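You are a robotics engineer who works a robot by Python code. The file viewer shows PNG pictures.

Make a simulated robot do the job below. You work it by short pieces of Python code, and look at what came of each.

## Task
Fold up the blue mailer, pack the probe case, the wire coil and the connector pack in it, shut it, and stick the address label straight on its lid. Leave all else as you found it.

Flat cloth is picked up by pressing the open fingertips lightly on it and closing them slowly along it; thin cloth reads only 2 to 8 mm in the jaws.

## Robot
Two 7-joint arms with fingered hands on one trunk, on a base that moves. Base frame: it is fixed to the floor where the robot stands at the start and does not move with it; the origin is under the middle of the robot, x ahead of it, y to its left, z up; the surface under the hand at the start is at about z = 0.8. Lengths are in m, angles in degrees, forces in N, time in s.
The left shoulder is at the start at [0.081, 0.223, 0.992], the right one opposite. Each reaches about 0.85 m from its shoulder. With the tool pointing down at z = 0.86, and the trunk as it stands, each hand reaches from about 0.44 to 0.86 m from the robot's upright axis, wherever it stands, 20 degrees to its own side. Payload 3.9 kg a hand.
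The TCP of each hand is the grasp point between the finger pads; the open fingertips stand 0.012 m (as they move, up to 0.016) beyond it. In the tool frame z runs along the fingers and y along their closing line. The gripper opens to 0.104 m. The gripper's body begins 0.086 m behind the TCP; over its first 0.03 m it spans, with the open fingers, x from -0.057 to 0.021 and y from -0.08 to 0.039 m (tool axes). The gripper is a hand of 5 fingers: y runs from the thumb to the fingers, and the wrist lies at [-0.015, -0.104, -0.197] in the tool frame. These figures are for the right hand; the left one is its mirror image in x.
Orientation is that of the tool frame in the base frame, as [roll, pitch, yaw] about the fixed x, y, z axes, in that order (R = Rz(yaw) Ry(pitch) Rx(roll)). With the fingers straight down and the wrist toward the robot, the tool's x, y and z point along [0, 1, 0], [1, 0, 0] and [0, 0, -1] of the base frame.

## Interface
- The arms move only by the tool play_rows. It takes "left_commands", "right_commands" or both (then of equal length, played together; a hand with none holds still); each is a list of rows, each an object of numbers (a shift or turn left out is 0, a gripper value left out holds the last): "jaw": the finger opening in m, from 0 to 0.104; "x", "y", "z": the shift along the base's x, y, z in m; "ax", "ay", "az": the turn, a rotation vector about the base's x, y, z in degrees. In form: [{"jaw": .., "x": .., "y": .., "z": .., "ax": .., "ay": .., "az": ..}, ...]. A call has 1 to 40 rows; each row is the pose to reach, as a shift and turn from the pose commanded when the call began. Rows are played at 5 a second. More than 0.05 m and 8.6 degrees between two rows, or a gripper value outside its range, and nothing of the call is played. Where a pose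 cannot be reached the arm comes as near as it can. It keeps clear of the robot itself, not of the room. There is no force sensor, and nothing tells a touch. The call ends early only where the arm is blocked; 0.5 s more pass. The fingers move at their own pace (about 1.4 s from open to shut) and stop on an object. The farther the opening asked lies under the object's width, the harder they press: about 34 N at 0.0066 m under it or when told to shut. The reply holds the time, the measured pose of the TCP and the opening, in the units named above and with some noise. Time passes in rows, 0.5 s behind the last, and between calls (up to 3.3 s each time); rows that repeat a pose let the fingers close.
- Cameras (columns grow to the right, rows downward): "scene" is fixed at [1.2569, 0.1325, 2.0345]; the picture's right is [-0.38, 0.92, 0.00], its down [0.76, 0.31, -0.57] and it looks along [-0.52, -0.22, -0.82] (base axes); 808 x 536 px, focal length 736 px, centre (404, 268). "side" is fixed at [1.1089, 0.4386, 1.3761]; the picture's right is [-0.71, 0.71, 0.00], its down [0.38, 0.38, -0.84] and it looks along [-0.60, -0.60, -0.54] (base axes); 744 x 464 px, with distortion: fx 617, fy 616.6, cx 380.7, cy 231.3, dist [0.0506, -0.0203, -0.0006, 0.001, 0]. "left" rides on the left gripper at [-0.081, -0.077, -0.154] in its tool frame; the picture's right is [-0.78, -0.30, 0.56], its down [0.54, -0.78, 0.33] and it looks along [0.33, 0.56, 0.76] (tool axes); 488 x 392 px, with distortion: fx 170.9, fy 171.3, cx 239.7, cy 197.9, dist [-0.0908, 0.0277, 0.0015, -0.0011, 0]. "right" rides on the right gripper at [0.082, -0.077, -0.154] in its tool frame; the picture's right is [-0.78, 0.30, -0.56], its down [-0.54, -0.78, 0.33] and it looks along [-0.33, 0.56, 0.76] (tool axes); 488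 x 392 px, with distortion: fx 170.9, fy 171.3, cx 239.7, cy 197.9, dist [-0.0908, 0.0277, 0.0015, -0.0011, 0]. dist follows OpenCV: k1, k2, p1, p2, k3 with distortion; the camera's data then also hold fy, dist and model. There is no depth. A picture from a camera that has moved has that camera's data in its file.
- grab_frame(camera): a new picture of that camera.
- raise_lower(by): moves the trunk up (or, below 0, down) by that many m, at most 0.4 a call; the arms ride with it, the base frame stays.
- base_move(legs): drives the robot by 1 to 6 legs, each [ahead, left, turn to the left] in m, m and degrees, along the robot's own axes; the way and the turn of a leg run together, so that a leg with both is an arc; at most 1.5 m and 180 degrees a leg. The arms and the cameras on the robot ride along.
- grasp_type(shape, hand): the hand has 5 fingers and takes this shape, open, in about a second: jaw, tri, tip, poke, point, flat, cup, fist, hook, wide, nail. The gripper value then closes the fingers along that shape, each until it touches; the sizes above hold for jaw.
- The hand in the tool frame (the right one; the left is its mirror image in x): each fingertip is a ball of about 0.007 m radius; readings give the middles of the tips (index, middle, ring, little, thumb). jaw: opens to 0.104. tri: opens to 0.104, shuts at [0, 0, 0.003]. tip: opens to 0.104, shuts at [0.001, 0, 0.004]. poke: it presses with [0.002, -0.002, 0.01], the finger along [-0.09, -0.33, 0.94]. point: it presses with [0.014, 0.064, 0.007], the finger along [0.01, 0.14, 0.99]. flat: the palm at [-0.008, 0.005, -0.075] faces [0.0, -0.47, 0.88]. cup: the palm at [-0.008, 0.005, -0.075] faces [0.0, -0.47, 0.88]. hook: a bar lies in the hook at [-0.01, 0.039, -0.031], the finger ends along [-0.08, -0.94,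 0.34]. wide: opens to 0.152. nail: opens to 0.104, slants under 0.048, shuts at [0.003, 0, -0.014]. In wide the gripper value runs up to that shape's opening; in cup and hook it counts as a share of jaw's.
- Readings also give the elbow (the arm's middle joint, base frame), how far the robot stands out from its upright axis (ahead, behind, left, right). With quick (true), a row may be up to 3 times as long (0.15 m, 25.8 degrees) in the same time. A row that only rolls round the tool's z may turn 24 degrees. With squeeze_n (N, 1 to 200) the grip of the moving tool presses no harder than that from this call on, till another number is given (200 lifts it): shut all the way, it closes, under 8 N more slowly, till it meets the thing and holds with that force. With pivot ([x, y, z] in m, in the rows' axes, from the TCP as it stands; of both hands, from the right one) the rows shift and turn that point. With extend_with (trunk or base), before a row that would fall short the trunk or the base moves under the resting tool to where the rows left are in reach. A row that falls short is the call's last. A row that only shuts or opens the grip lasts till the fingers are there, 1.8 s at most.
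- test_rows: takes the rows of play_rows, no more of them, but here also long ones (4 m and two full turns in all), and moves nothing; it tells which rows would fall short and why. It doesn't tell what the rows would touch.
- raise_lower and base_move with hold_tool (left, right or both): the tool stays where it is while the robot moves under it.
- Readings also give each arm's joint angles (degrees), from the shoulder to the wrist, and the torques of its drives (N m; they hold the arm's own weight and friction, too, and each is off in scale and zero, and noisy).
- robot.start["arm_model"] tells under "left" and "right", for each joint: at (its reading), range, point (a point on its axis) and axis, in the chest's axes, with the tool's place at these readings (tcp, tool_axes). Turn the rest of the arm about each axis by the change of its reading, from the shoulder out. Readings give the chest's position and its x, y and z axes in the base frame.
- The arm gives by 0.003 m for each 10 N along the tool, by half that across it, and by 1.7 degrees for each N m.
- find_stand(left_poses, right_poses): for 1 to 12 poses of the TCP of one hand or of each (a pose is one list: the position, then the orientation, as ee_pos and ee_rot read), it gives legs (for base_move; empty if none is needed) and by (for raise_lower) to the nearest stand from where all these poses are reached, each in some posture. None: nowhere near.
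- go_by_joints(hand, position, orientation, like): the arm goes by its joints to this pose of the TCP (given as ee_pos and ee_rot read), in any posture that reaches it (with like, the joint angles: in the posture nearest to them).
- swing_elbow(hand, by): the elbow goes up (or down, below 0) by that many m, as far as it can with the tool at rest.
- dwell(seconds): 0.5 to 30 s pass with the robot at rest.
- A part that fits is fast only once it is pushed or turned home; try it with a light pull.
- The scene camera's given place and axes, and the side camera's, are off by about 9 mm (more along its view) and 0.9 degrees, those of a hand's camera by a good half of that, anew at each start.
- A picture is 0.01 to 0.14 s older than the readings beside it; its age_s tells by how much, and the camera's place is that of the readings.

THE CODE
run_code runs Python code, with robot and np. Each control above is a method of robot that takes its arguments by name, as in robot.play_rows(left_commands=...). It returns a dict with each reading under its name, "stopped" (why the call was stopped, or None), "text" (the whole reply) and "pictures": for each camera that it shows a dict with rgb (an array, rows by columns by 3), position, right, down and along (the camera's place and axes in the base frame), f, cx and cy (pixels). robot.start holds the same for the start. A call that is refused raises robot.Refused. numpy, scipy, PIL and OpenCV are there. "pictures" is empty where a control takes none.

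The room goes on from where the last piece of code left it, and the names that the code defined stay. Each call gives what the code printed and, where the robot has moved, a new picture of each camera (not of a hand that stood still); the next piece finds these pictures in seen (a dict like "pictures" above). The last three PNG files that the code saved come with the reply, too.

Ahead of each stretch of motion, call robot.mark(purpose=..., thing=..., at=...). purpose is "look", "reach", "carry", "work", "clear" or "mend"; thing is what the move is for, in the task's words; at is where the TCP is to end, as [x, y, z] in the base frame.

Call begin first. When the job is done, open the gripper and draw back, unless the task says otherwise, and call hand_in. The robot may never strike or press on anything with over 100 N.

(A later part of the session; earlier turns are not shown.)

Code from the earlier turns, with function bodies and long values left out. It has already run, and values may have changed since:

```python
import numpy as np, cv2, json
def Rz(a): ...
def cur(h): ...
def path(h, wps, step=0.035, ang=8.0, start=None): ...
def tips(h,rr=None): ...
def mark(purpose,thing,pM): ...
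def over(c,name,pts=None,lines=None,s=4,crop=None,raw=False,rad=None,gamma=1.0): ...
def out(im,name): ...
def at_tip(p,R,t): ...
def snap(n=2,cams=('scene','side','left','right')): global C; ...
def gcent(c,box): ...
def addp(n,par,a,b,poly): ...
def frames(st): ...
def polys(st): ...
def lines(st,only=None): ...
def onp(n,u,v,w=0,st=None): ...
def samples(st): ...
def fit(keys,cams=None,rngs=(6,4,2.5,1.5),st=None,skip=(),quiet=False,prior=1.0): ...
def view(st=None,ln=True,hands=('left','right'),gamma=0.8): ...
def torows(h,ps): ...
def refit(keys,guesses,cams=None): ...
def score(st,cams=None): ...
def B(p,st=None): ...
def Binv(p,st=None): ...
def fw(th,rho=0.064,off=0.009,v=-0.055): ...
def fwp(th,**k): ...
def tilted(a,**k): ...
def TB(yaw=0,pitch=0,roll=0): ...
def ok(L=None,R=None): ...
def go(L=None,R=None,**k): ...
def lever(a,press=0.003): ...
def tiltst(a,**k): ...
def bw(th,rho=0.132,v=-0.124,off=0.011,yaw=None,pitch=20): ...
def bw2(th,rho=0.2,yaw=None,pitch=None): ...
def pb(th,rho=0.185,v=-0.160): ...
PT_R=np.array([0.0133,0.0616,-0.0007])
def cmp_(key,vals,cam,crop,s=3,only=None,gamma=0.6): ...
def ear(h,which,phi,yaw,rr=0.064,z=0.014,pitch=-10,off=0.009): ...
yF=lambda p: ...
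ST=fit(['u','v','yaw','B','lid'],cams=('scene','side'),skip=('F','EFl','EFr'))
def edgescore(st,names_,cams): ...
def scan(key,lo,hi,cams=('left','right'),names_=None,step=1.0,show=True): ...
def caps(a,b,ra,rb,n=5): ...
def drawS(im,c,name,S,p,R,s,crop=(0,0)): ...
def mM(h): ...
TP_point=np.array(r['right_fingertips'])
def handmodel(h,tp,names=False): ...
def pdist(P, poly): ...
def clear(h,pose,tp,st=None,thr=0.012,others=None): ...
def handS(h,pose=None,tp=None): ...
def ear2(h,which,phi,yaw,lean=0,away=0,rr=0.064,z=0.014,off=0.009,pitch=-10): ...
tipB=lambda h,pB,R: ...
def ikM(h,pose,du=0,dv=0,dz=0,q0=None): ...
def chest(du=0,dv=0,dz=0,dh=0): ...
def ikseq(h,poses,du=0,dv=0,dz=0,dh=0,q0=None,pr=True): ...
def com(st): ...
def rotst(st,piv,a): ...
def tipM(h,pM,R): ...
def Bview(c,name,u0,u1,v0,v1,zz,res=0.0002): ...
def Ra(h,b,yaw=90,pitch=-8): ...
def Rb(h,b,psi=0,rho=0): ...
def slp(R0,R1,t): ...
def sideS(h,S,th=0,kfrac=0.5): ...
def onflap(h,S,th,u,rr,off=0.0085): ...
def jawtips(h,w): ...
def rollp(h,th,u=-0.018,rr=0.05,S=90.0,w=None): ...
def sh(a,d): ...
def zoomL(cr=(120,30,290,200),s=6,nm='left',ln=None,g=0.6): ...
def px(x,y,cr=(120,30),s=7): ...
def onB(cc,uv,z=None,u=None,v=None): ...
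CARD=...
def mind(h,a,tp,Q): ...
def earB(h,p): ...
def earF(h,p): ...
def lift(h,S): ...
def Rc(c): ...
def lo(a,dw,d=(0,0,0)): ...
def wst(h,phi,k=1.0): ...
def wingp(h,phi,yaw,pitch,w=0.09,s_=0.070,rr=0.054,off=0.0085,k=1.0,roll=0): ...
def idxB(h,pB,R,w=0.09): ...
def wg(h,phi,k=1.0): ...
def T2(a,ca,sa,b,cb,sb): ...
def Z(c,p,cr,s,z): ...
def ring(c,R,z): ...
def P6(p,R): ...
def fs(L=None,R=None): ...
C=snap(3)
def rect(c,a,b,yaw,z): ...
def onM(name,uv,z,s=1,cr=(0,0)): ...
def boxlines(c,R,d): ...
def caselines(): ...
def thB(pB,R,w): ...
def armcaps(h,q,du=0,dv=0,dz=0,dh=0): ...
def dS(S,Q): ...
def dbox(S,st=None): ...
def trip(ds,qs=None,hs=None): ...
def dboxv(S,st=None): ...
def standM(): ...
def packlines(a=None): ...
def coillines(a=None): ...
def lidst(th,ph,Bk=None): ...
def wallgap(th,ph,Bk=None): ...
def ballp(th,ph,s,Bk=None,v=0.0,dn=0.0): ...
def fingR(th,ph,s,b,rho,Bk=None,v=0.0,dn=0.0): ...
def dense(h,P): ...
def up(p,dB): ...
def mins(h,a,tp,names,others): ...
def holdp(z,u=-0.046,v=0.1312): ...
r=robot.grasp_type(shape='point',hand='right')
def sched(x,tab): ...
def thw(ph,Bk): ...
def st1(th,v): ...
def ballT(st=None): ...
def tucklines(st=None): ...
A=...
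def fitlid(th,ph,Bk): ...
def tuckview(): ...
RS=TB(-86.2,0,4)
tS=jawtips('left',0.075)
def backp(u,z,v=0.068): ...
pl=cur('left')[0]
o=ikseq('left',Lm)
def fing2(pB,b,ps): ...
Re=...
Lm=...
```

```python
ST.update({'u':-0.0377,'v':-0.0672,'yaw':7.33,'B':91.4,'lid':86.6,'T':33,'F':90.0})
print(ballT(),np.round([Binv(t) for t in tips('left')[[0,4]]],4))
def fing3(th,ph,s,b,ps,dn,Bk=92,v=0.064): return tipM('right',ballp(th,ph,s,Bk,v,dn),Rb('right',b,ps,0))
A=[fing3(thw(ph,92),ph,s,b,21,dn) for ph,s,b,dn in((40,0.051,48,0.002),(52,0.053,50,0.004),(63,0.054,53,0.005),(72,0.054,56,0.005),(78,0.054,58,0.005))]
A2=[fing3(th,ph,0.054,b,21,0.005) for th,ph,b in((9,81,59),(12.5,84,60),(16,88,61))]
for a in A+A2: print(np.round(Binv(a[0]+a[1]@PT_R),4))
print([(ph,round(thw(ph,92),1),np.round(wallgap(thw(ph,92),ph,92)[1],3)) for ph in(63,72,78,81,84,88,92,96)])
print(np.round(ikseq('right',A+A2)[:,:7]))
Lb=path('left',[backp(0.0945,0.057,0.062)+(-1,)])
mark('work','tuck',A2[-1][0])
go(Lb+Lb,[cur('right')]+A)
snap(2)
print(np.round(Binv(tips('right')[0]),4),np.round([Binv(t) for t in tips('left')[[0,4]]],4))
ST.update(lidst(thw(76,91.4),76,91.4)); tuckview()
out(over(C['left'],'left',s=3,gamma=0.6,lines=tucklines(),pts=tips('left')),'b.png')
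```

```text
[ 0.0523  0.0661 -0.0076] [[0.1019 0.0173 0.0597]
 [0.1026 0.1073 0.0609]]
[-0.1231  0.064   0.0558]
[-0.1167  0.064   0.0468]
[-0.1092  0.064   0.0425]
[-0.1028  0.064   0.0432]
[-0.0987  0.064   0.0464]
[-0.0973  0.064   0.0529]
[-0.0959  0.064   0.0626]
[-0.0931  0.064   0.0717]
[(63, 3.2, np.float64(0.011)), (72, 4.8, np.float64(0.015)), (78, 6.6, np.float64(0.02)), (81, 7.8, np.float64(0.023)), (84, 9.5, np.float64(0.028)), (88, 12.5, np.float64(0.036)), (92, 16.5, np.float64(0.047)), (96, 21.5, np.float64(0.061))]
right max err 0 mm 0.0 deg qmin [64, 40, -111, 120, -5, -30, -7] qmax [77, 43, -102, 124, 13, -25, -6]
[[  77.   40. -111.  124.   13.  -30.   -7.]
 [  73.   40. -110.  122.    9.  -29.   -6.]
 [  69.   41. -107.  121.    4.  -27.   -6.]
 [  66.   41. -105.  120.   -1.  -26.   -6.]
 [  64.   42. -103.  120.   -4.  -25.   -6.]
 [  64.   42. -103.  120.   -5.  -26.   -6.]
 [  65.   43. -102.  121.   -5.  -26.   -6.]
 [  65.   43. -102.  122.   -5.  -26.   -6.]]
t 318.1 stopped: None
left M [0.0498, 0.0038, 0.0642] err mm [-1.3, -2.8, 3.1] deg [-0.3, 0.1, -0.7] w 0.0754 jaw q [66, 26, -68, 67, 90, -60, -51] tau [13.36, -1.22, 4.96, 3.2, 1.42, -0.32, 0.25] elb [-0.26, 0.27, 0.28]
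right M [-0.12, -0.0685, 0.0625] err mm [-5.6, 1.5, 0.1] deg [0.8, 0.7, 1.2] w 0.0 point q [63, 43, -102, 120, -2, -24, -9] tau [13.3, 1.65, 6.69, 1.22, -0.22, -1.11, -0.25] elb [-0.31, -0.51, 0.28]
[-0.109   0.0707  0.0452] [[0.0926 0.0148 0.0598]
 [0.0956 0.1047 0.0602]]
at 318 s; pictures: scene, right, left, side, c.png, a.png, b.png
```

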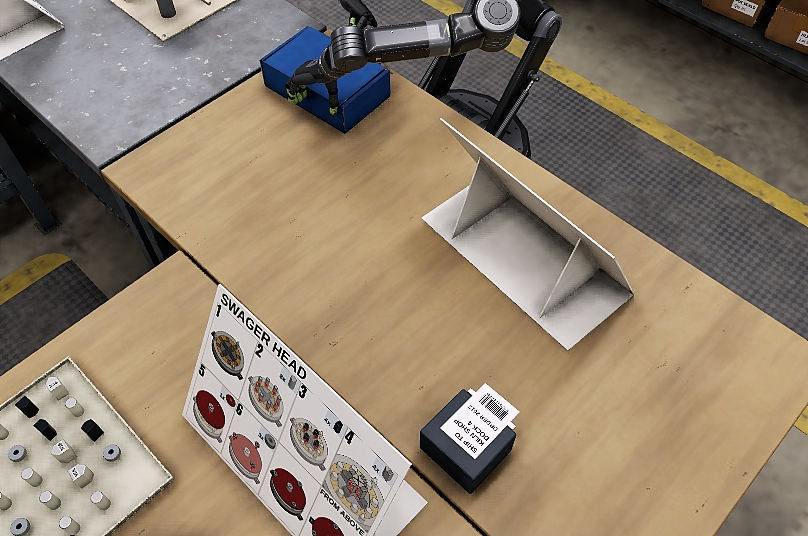

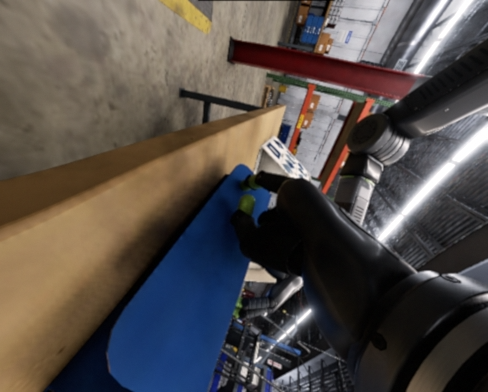

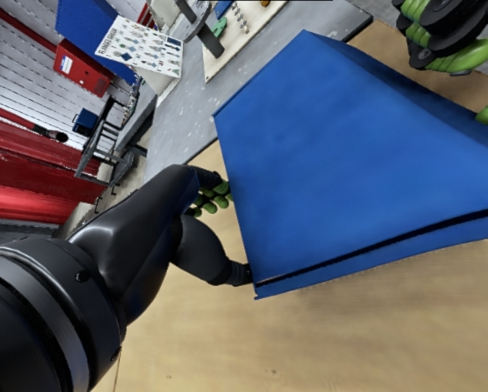

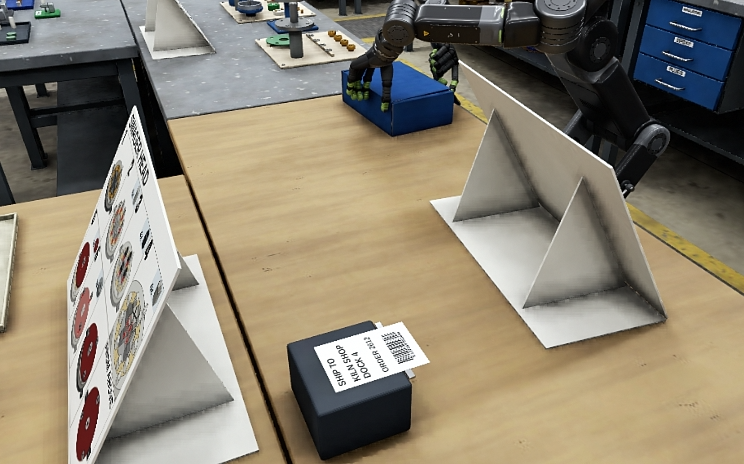

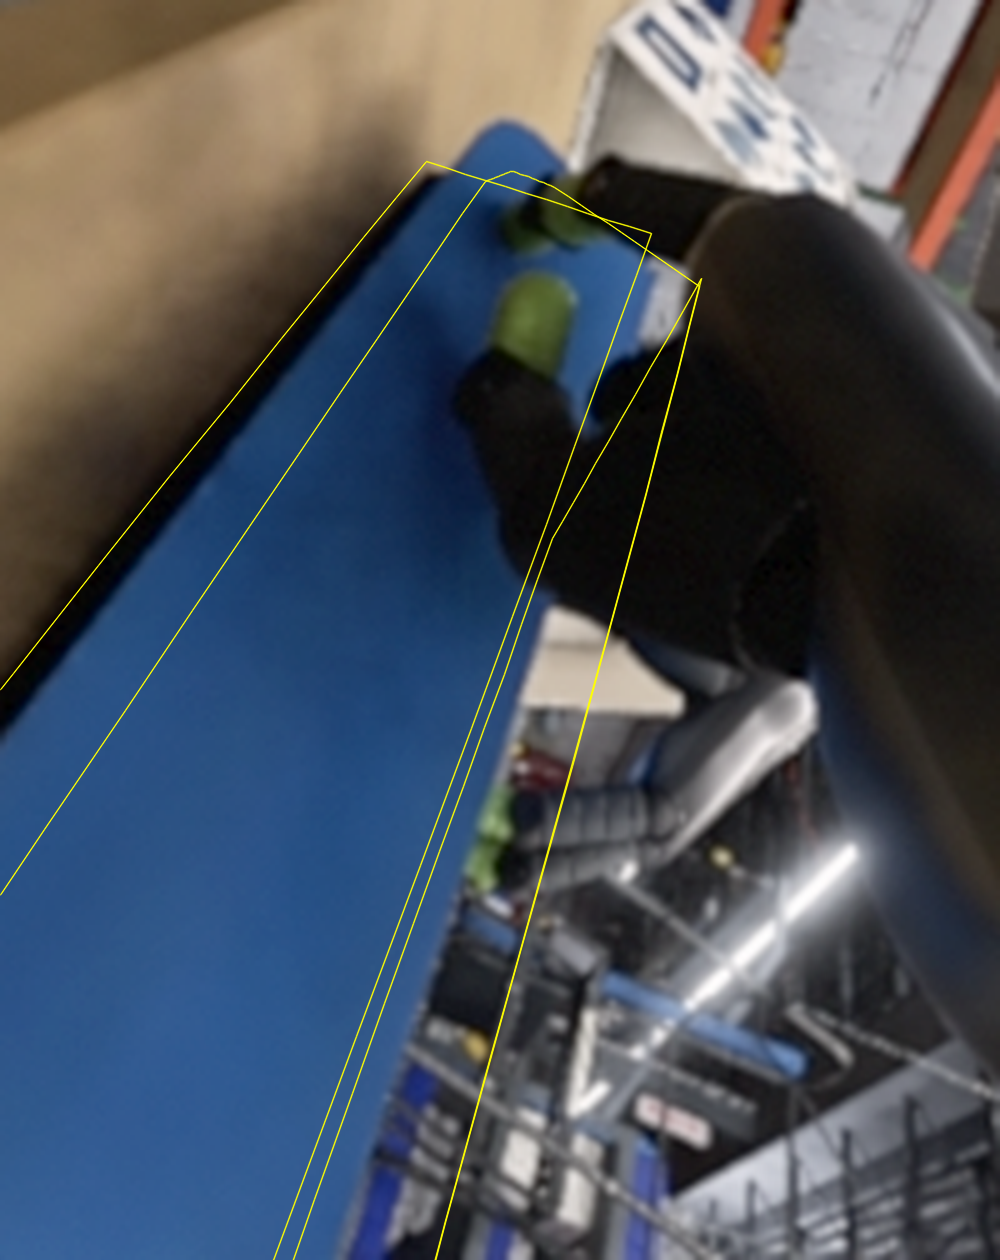

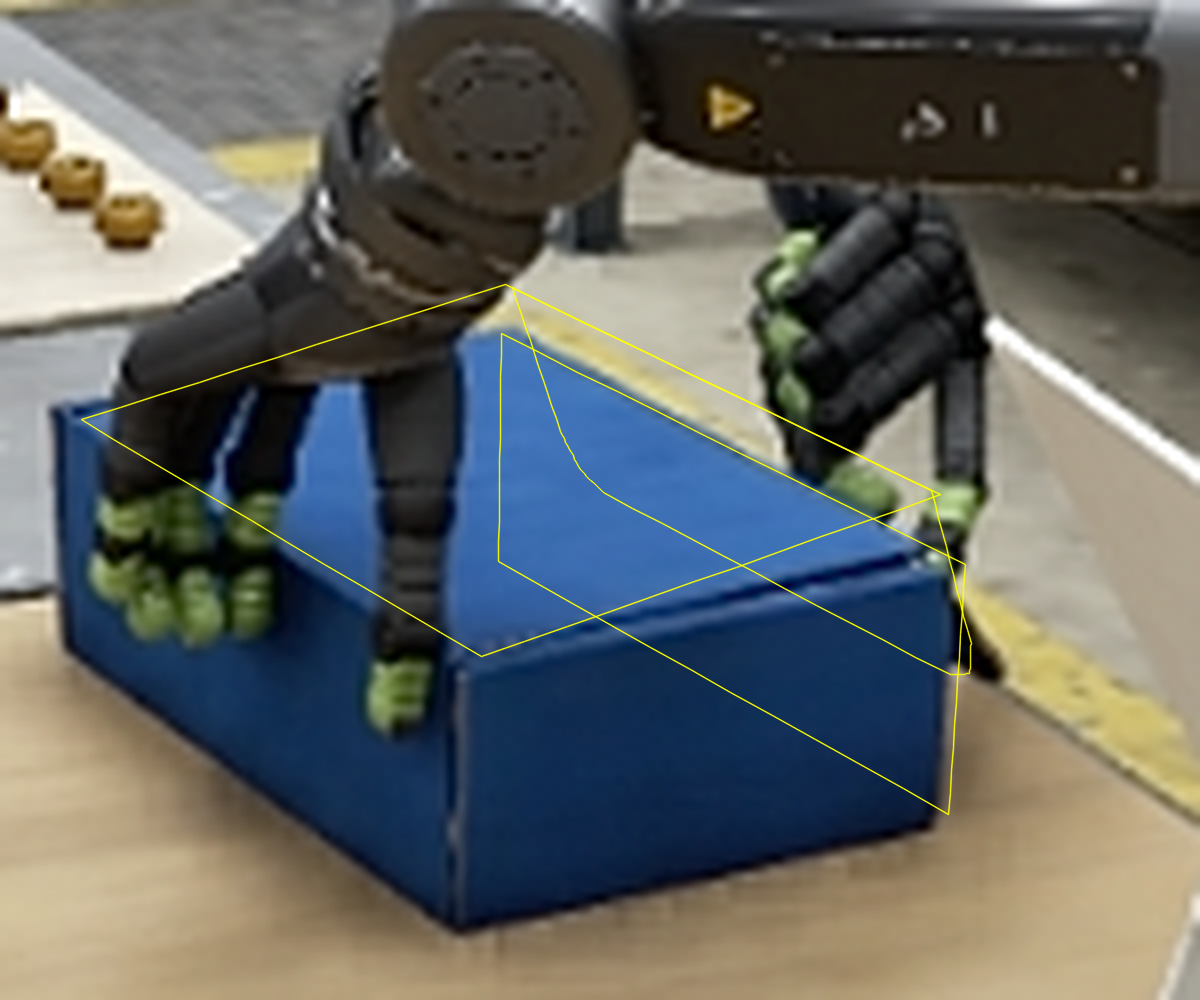

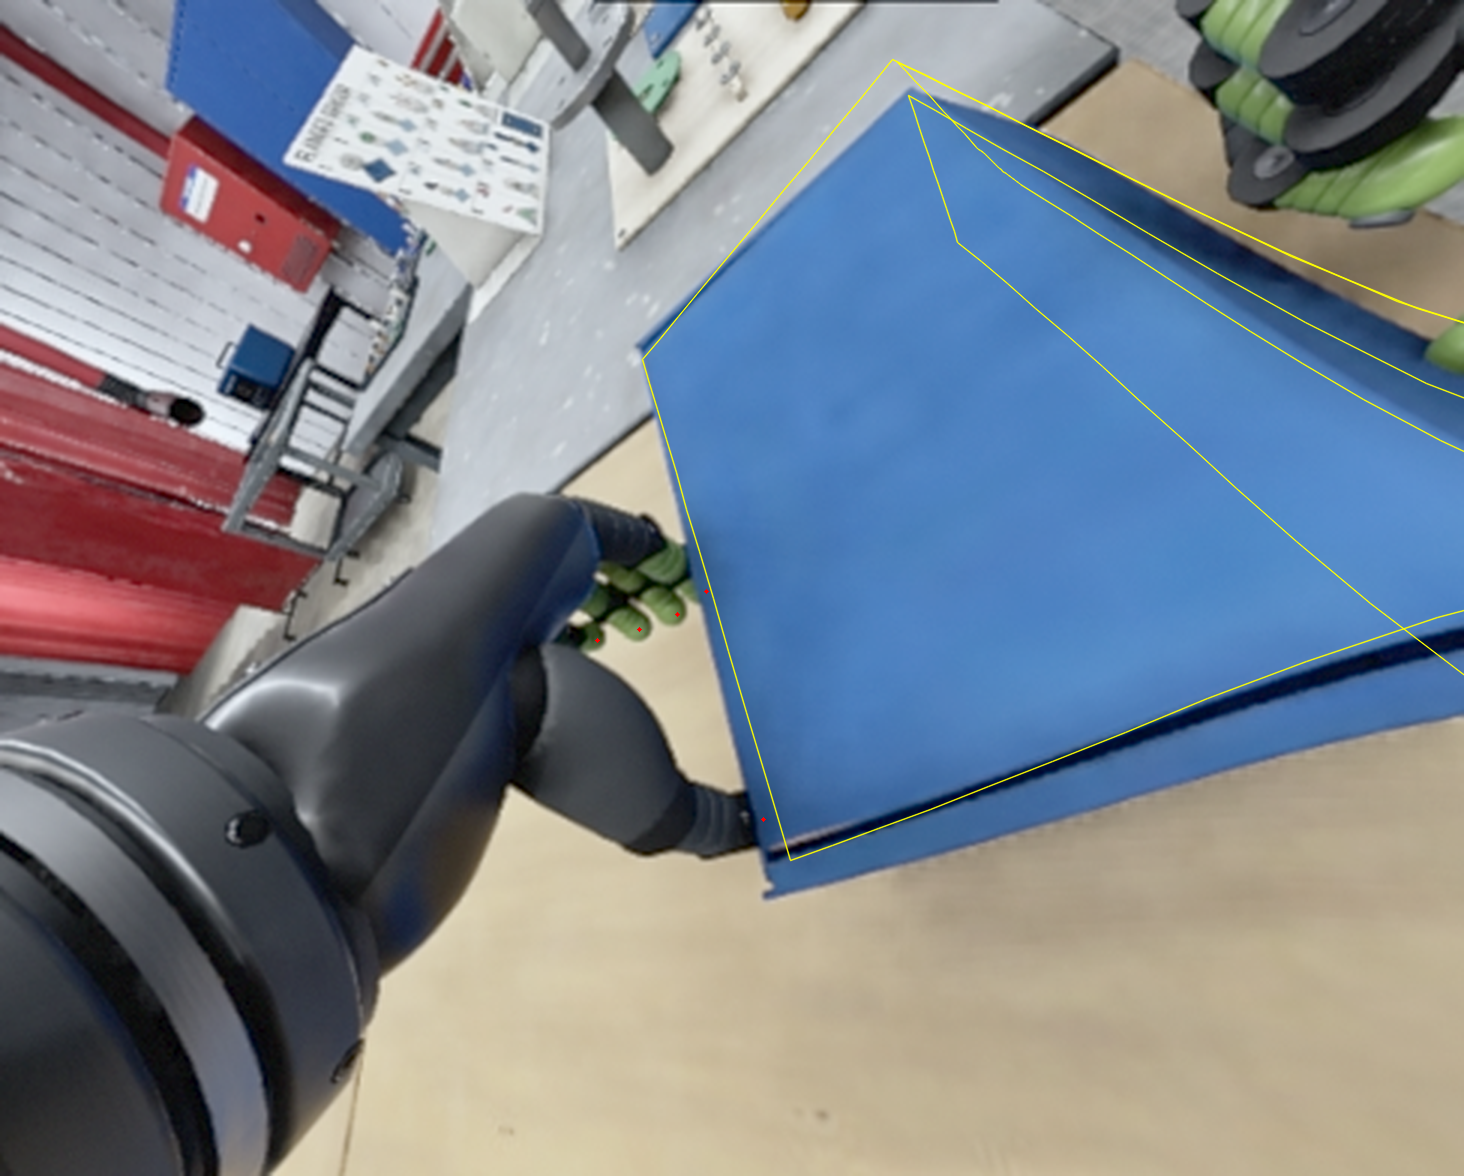

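```python
ST.update(lidst(2,58,91.4)); ST['u']+=0.005; ST['v']-=0.002
ST.update(fit(['u','v','yaw'],cams=('scene','side'),skip=('T',)))
for k,lo_,hi_,cams in(('lid',80,92,('left','right','side')),('T',45,80,('right',)),('T',45,80,('left',)),('T',45,80,('right','left','side'))):
    scan(k,lo_,hi_,cams=cams,step=0.5)
print(ballT(),np.round(Binv(tips('right')[0]),4),np.round(r['right_fingertips'][0],4))
tuckview()
out(over(C['right'],'right',s=4,crop=(20,140,330,392),gamma=0.6,lines=tucklines()),'c.png')
out(over(C['left'],'left',s=3,gamma=0.6,lines=tucklines(),pts=tips('left')),'b.png')
```

```text
{'u': -0.0332, 'v': -0.0671, 'yaw': 5.6} [('scene', 192, 0.6), ('side', 195, 0.35)]
lid 85.5 score 158.4 median 125.4
T 52.0 score 20.2 median 17.6
T 54.0 score 38.9 median 22.3
T 53.5 score 99.6 median 79.3
[ 0.056   0.0677 -0.0021] [-0.1156  0.0677  0.0452] [ 0.0163  0.0673 -0.0014]
at 318 s; pictures: a.png, c.png, b.png
```

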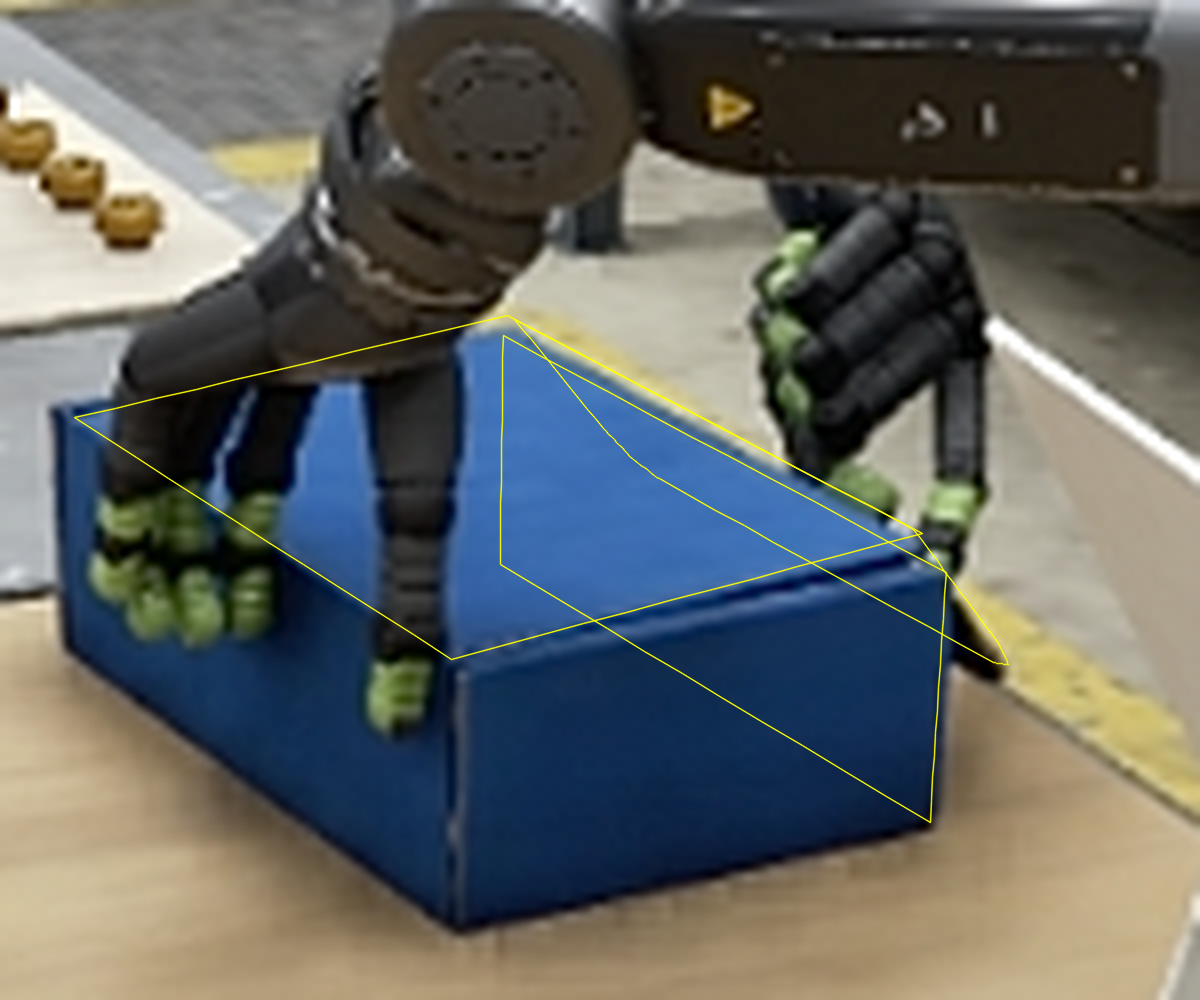

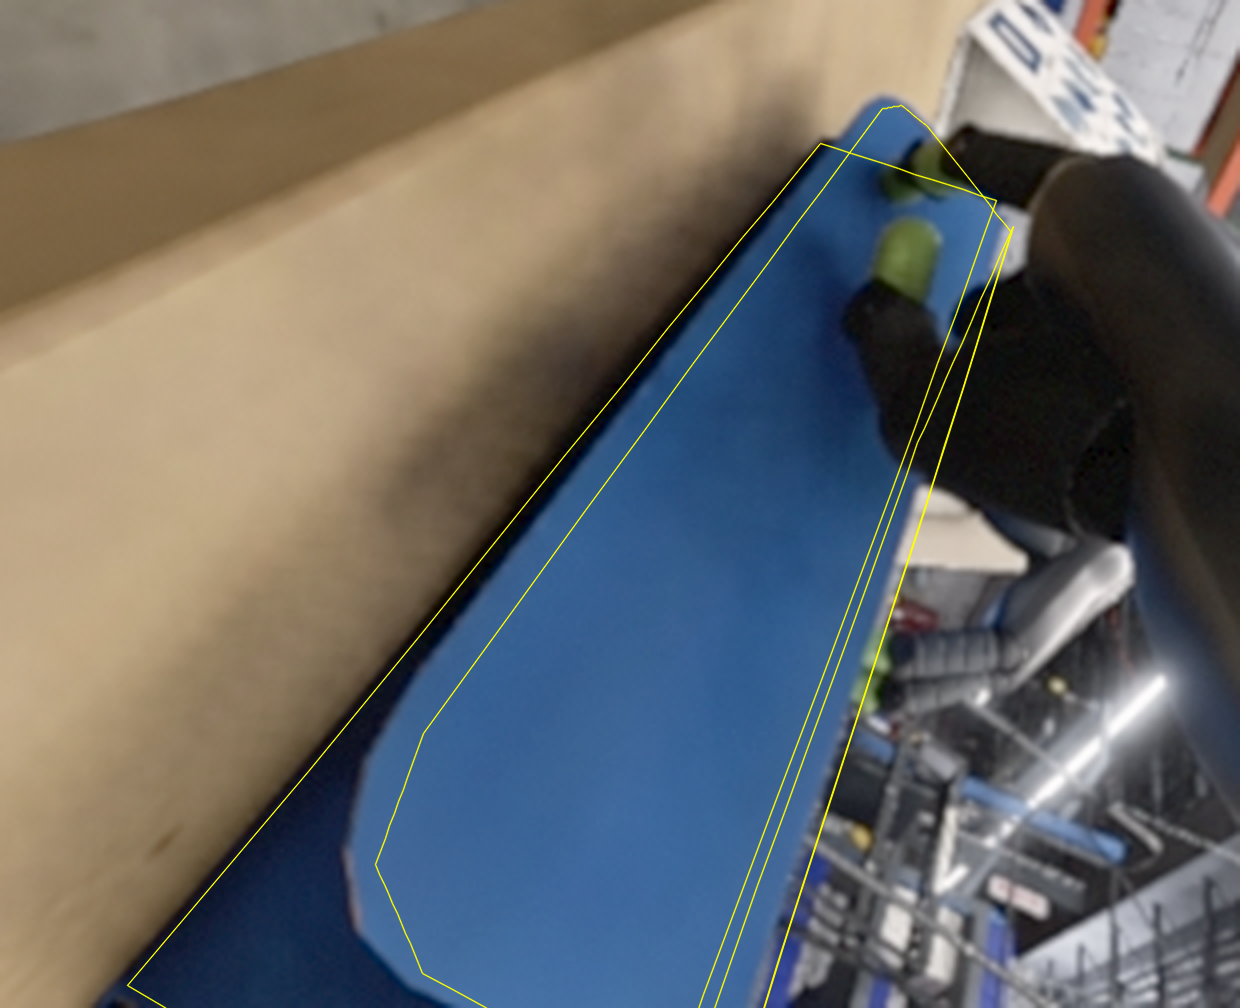

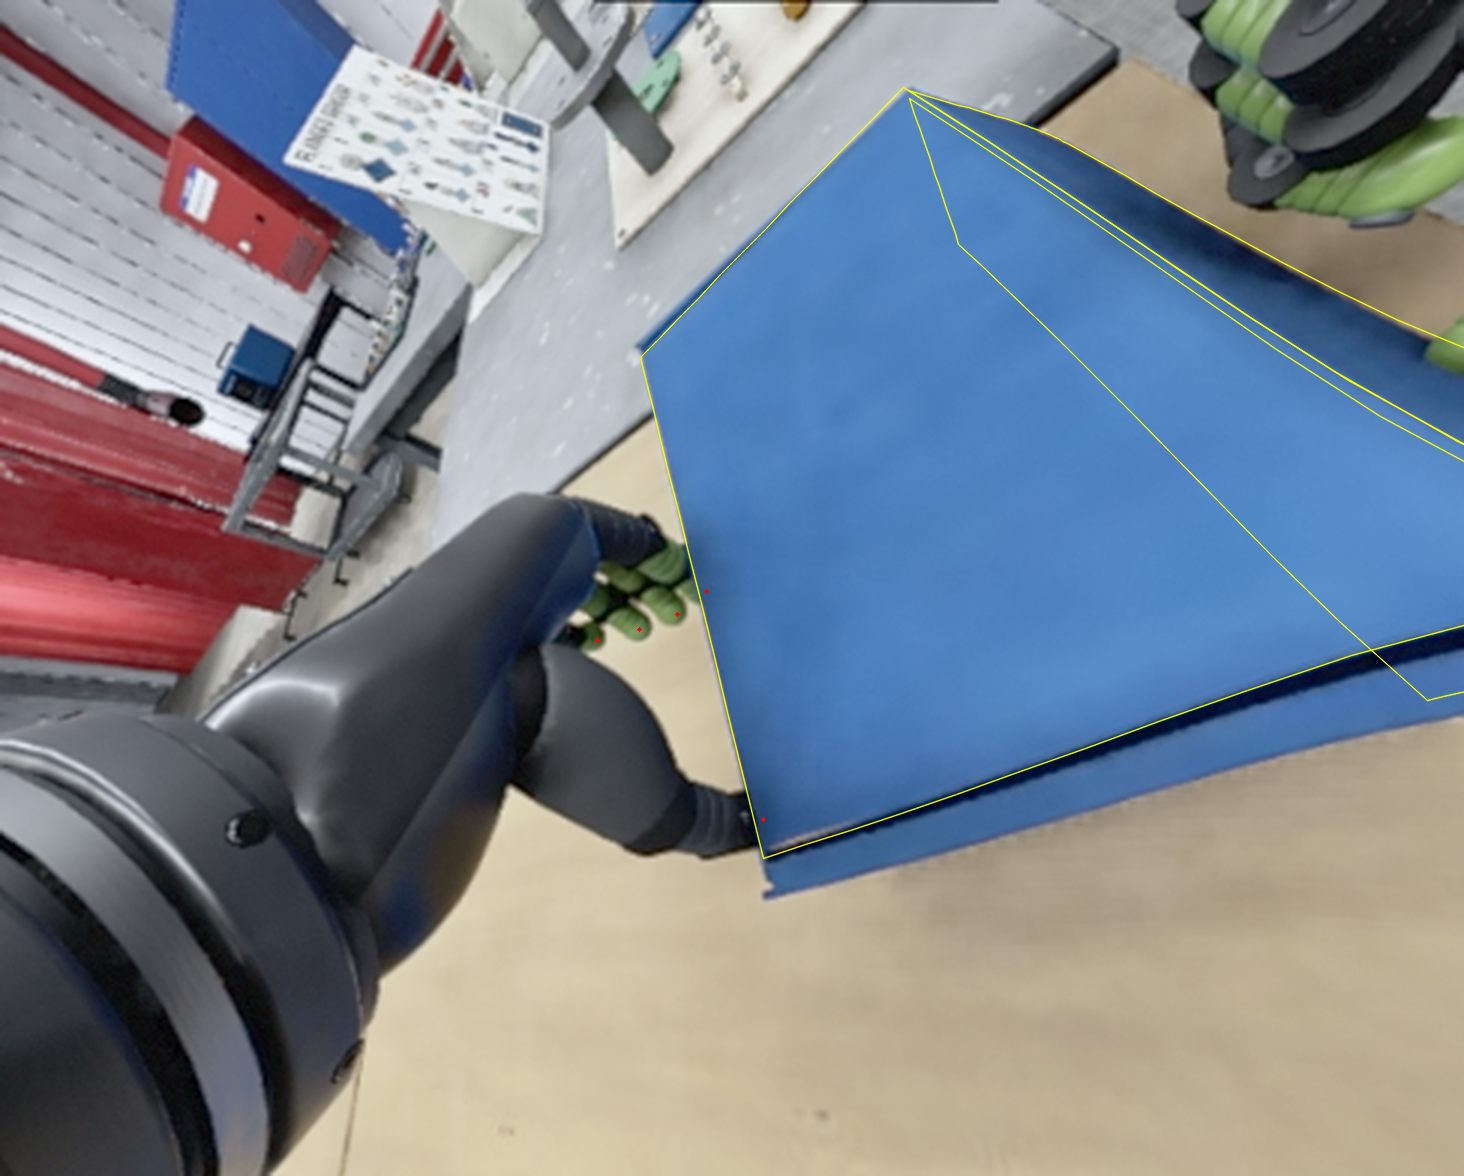

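```python
ST.update(lidst(1.5,56,91.4)); 
cmdB=Binv(cur('right')[0]+cur('right')[1]@PT_R); act=Binv(tips('right')[0]); dfl=cmdB-act; print(np.round(cmdB,4),np.round(dfl,4))
def fingb(u,z,b,ps=20,d=None): 
    d=dfl if d is None else d
    return fing2(np.array([u,0.0677,z])+d,b,ps)
A=[fingb(-0.108,0.0415,59),fingb(-0.102,0.042,60),fingb(-0.099,0.048,61),fingb(-0.098,0.058,62),fingb(-0.096,0.068,63)]
print(np.round([handS('right',a,TP_point)[-1,:3] for a in A],3))
go(None,A)
snap(2)
print(np.round(Binv(tips('right')[0]),4),np.round(r['right_fingertips'][0],4),np.round([Binv(t) for t in tips('left')[[0,4]]],4))
ST.update(lidst(12,82,91.4)); tuckview()
out(over(C['right'],'right',s=4,crop=(20,140,330,392),gamma=0.6,lines=tucklines()),'c.png')
out(over(C['left'],'left',s=3,gamma=0.6,lines=tucklines(),pts=tips('left')),'b.png')
```

```text
[-0.1051  0.0613  0.0464] [ 0.0105 -0.0064  0.0012]
[[-0.25  -0.199  0.072]
 [-0.245 -0.198  0.07 ]
 [-0.242 -0.198  0.073]
 [-0.242 -0.198  0.079]
 [-0.24  -0.198  0.086]]
t 319.7 stopped: None
left M [0.0518, 0.0027, 0.068] err mm [0.7, -3.9, 6.9] deg [-0.1, -0.1, -1.3] w 0.0768 jaw q [67, 25, -68, 67, 90, -61, -51] tau [11.29, -2.73, 3.54, 5.49, 2.92, -1.48, 0.74] elb [-0.26, 0.28, 0.28]
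right M [-0.1088, -0.0678, 0.081] err mm [-10.0, 2.1, -4.1] deg [0.5, 1.1, 1.7] w 0.0 point q [59, 44, -97, 122, -6, -26, -9] tau [17.99, 2.49, 12.05, 1.11, -1.32, -1.39, -0.27] elb [-0.32, -0.51, 0.27]
[-0.0986  0.0648  0.0623] [0.017  0.063  0.0001] [[0.0892 0.0157 0.0627]
 [0.0894 0.1071 0.0648]]
at 320 s; pictures: scene, right, left, side, a.png, c.png, b.png
```

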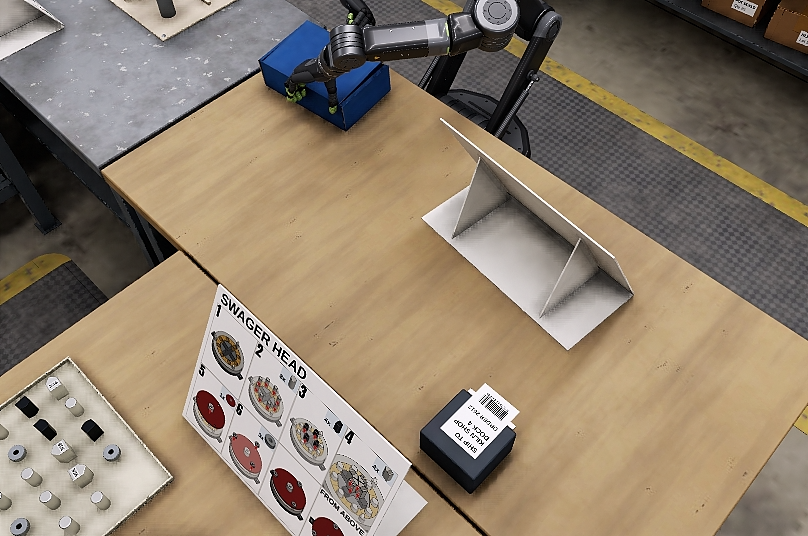

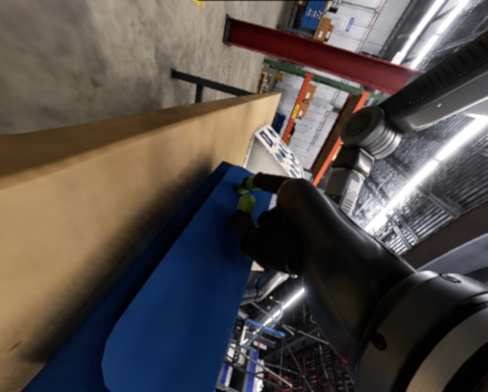

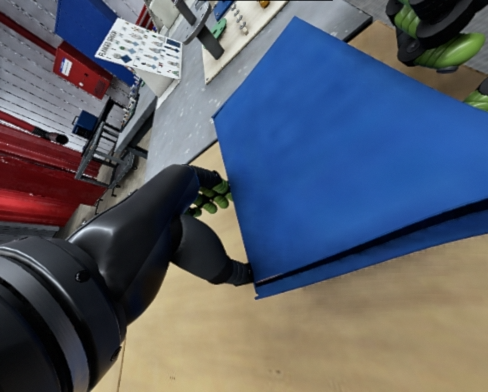

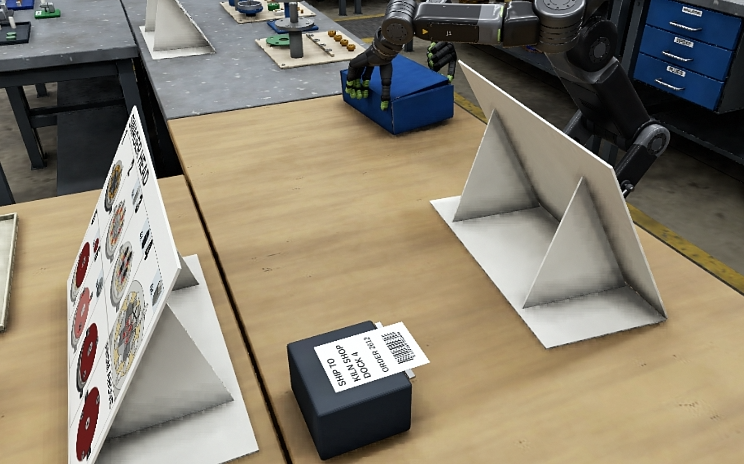

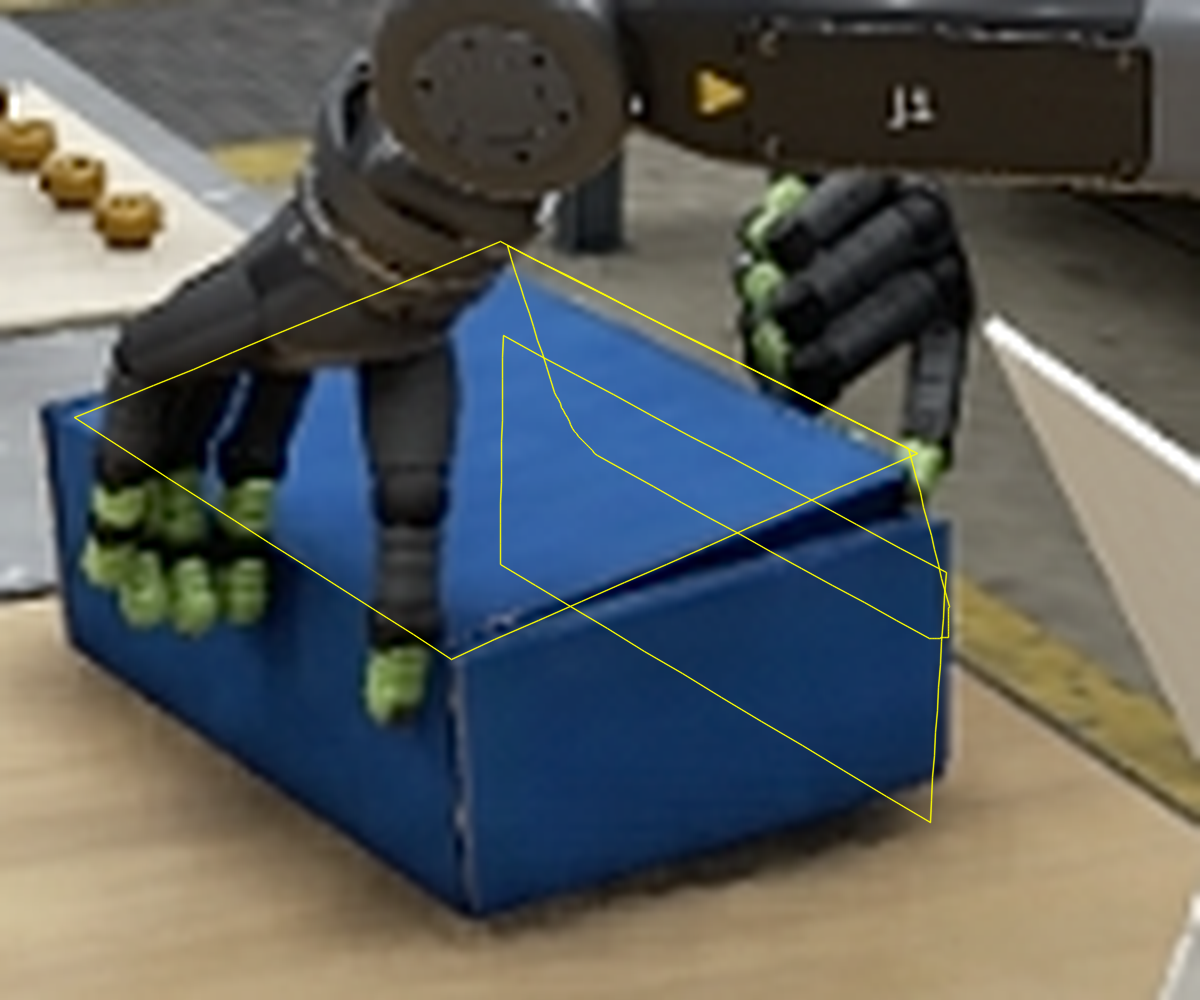

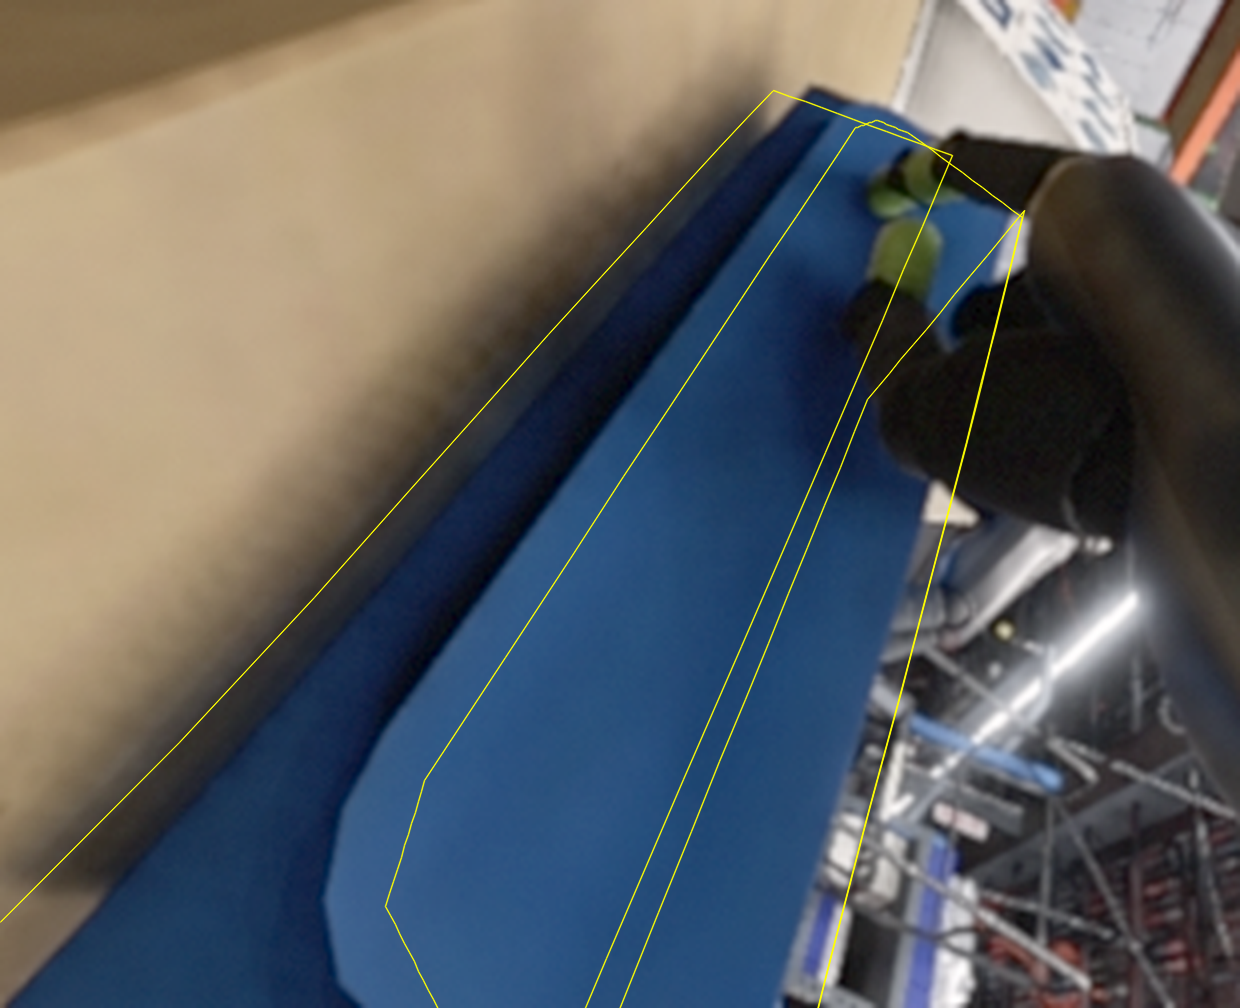

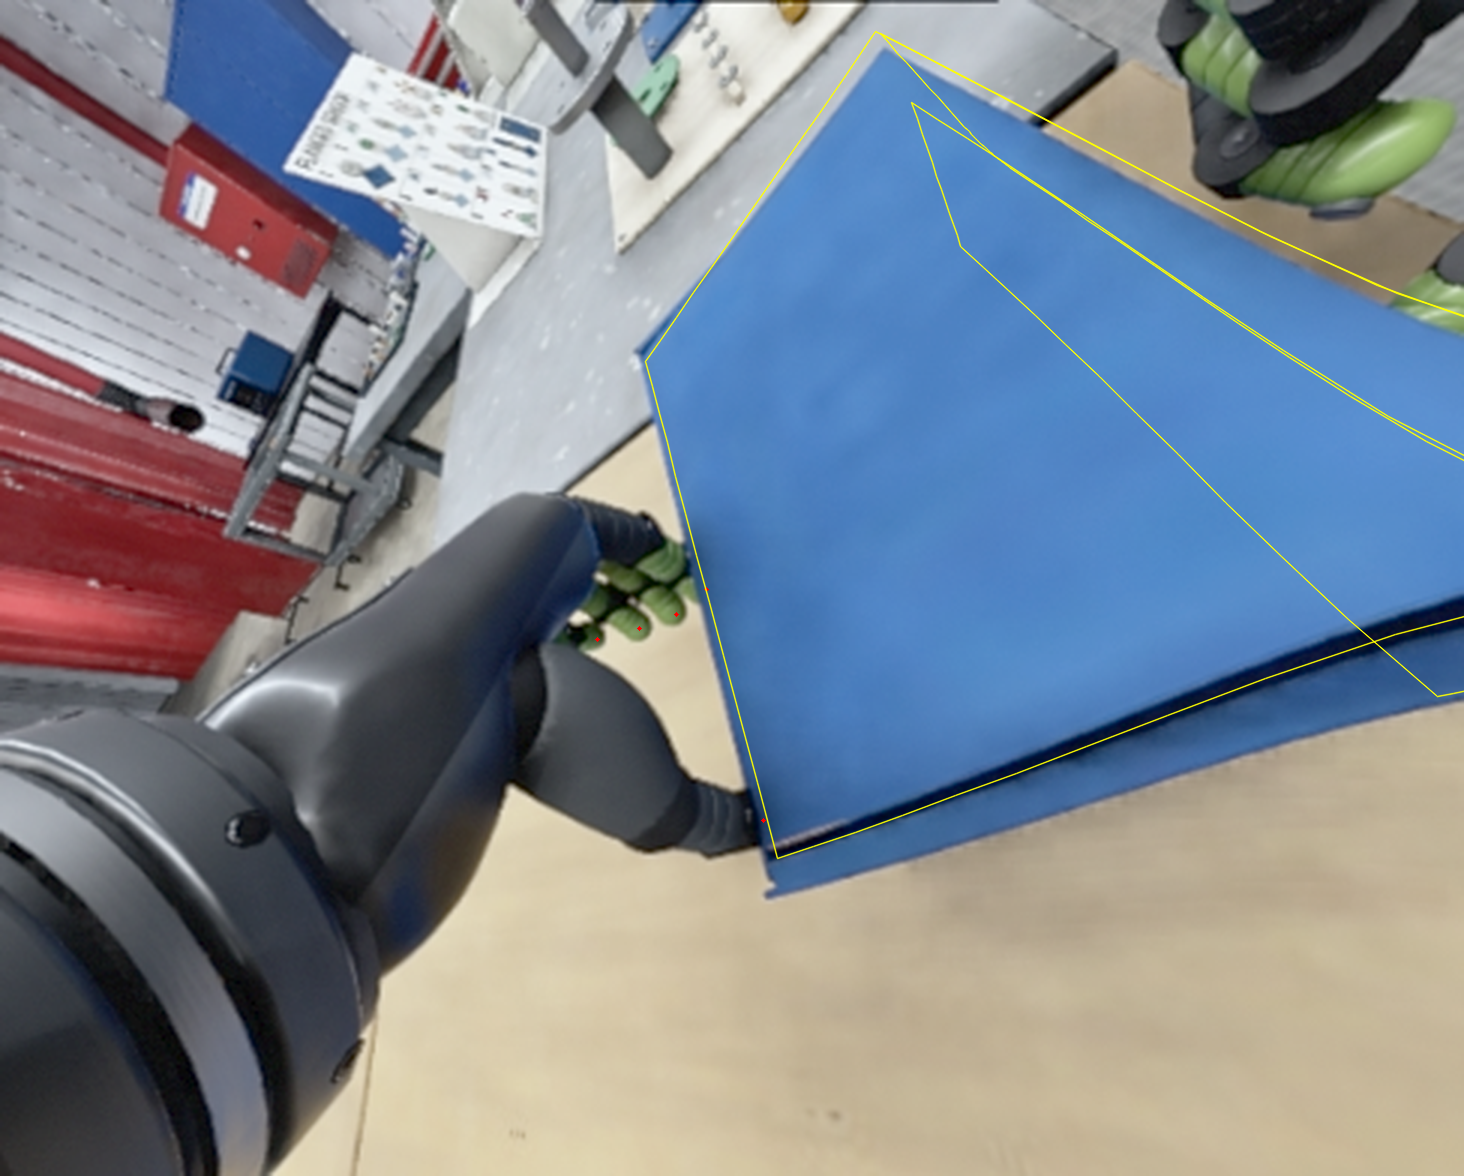

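```python
STflat=dict(ST)
best=None
for ry in(-5,-3,3,5):
    st={**lidst(3.5,75,91.4),'ry':ry,'z':0.0005+0.083*np.sin(np.radians(abs(ry)))+0.002}
    s_=score(st,('scene','side'))
    if best is None or s_>best[0]: best=(s_,st)
print(best[1]['ry'])
st=fit(['u','v','z','yaw','ry','rx','lid'],cams=('scene','side'),st=best[1],skip=('T',)); ST.update(st)
scan('T',60,90,cams=('right',),step=0.5); print(ballT(),180-ST['B']-ST['lid'],wallgap(180-ST['B']-ST['lid'],ST['T']))
tuckview()
out(over(C['right'],'right',s=4,crop=(20,140,330,392),gamma=0.6,lines=tucklines()),'c.png')
```

```text
5
{'u': -0.037, 'v': -0.0713, 'z': 0.0065, 'yaw': 7.14, 'ry': 2.81, 'rx': -0.49, 'lid': (83.0, 45)} [('scene', 169, 0.46), ('side', 118, 0.42)]
T 74.0 score 35.2 median 32.7
[ 0.0452  0.0707 -0.0009] 5.6371966591115665 (np.float64(-0.00038666680588001303), np.float64(0.01730563078060099))
at 320 s; pictures: b.png, a.png, c.png
```

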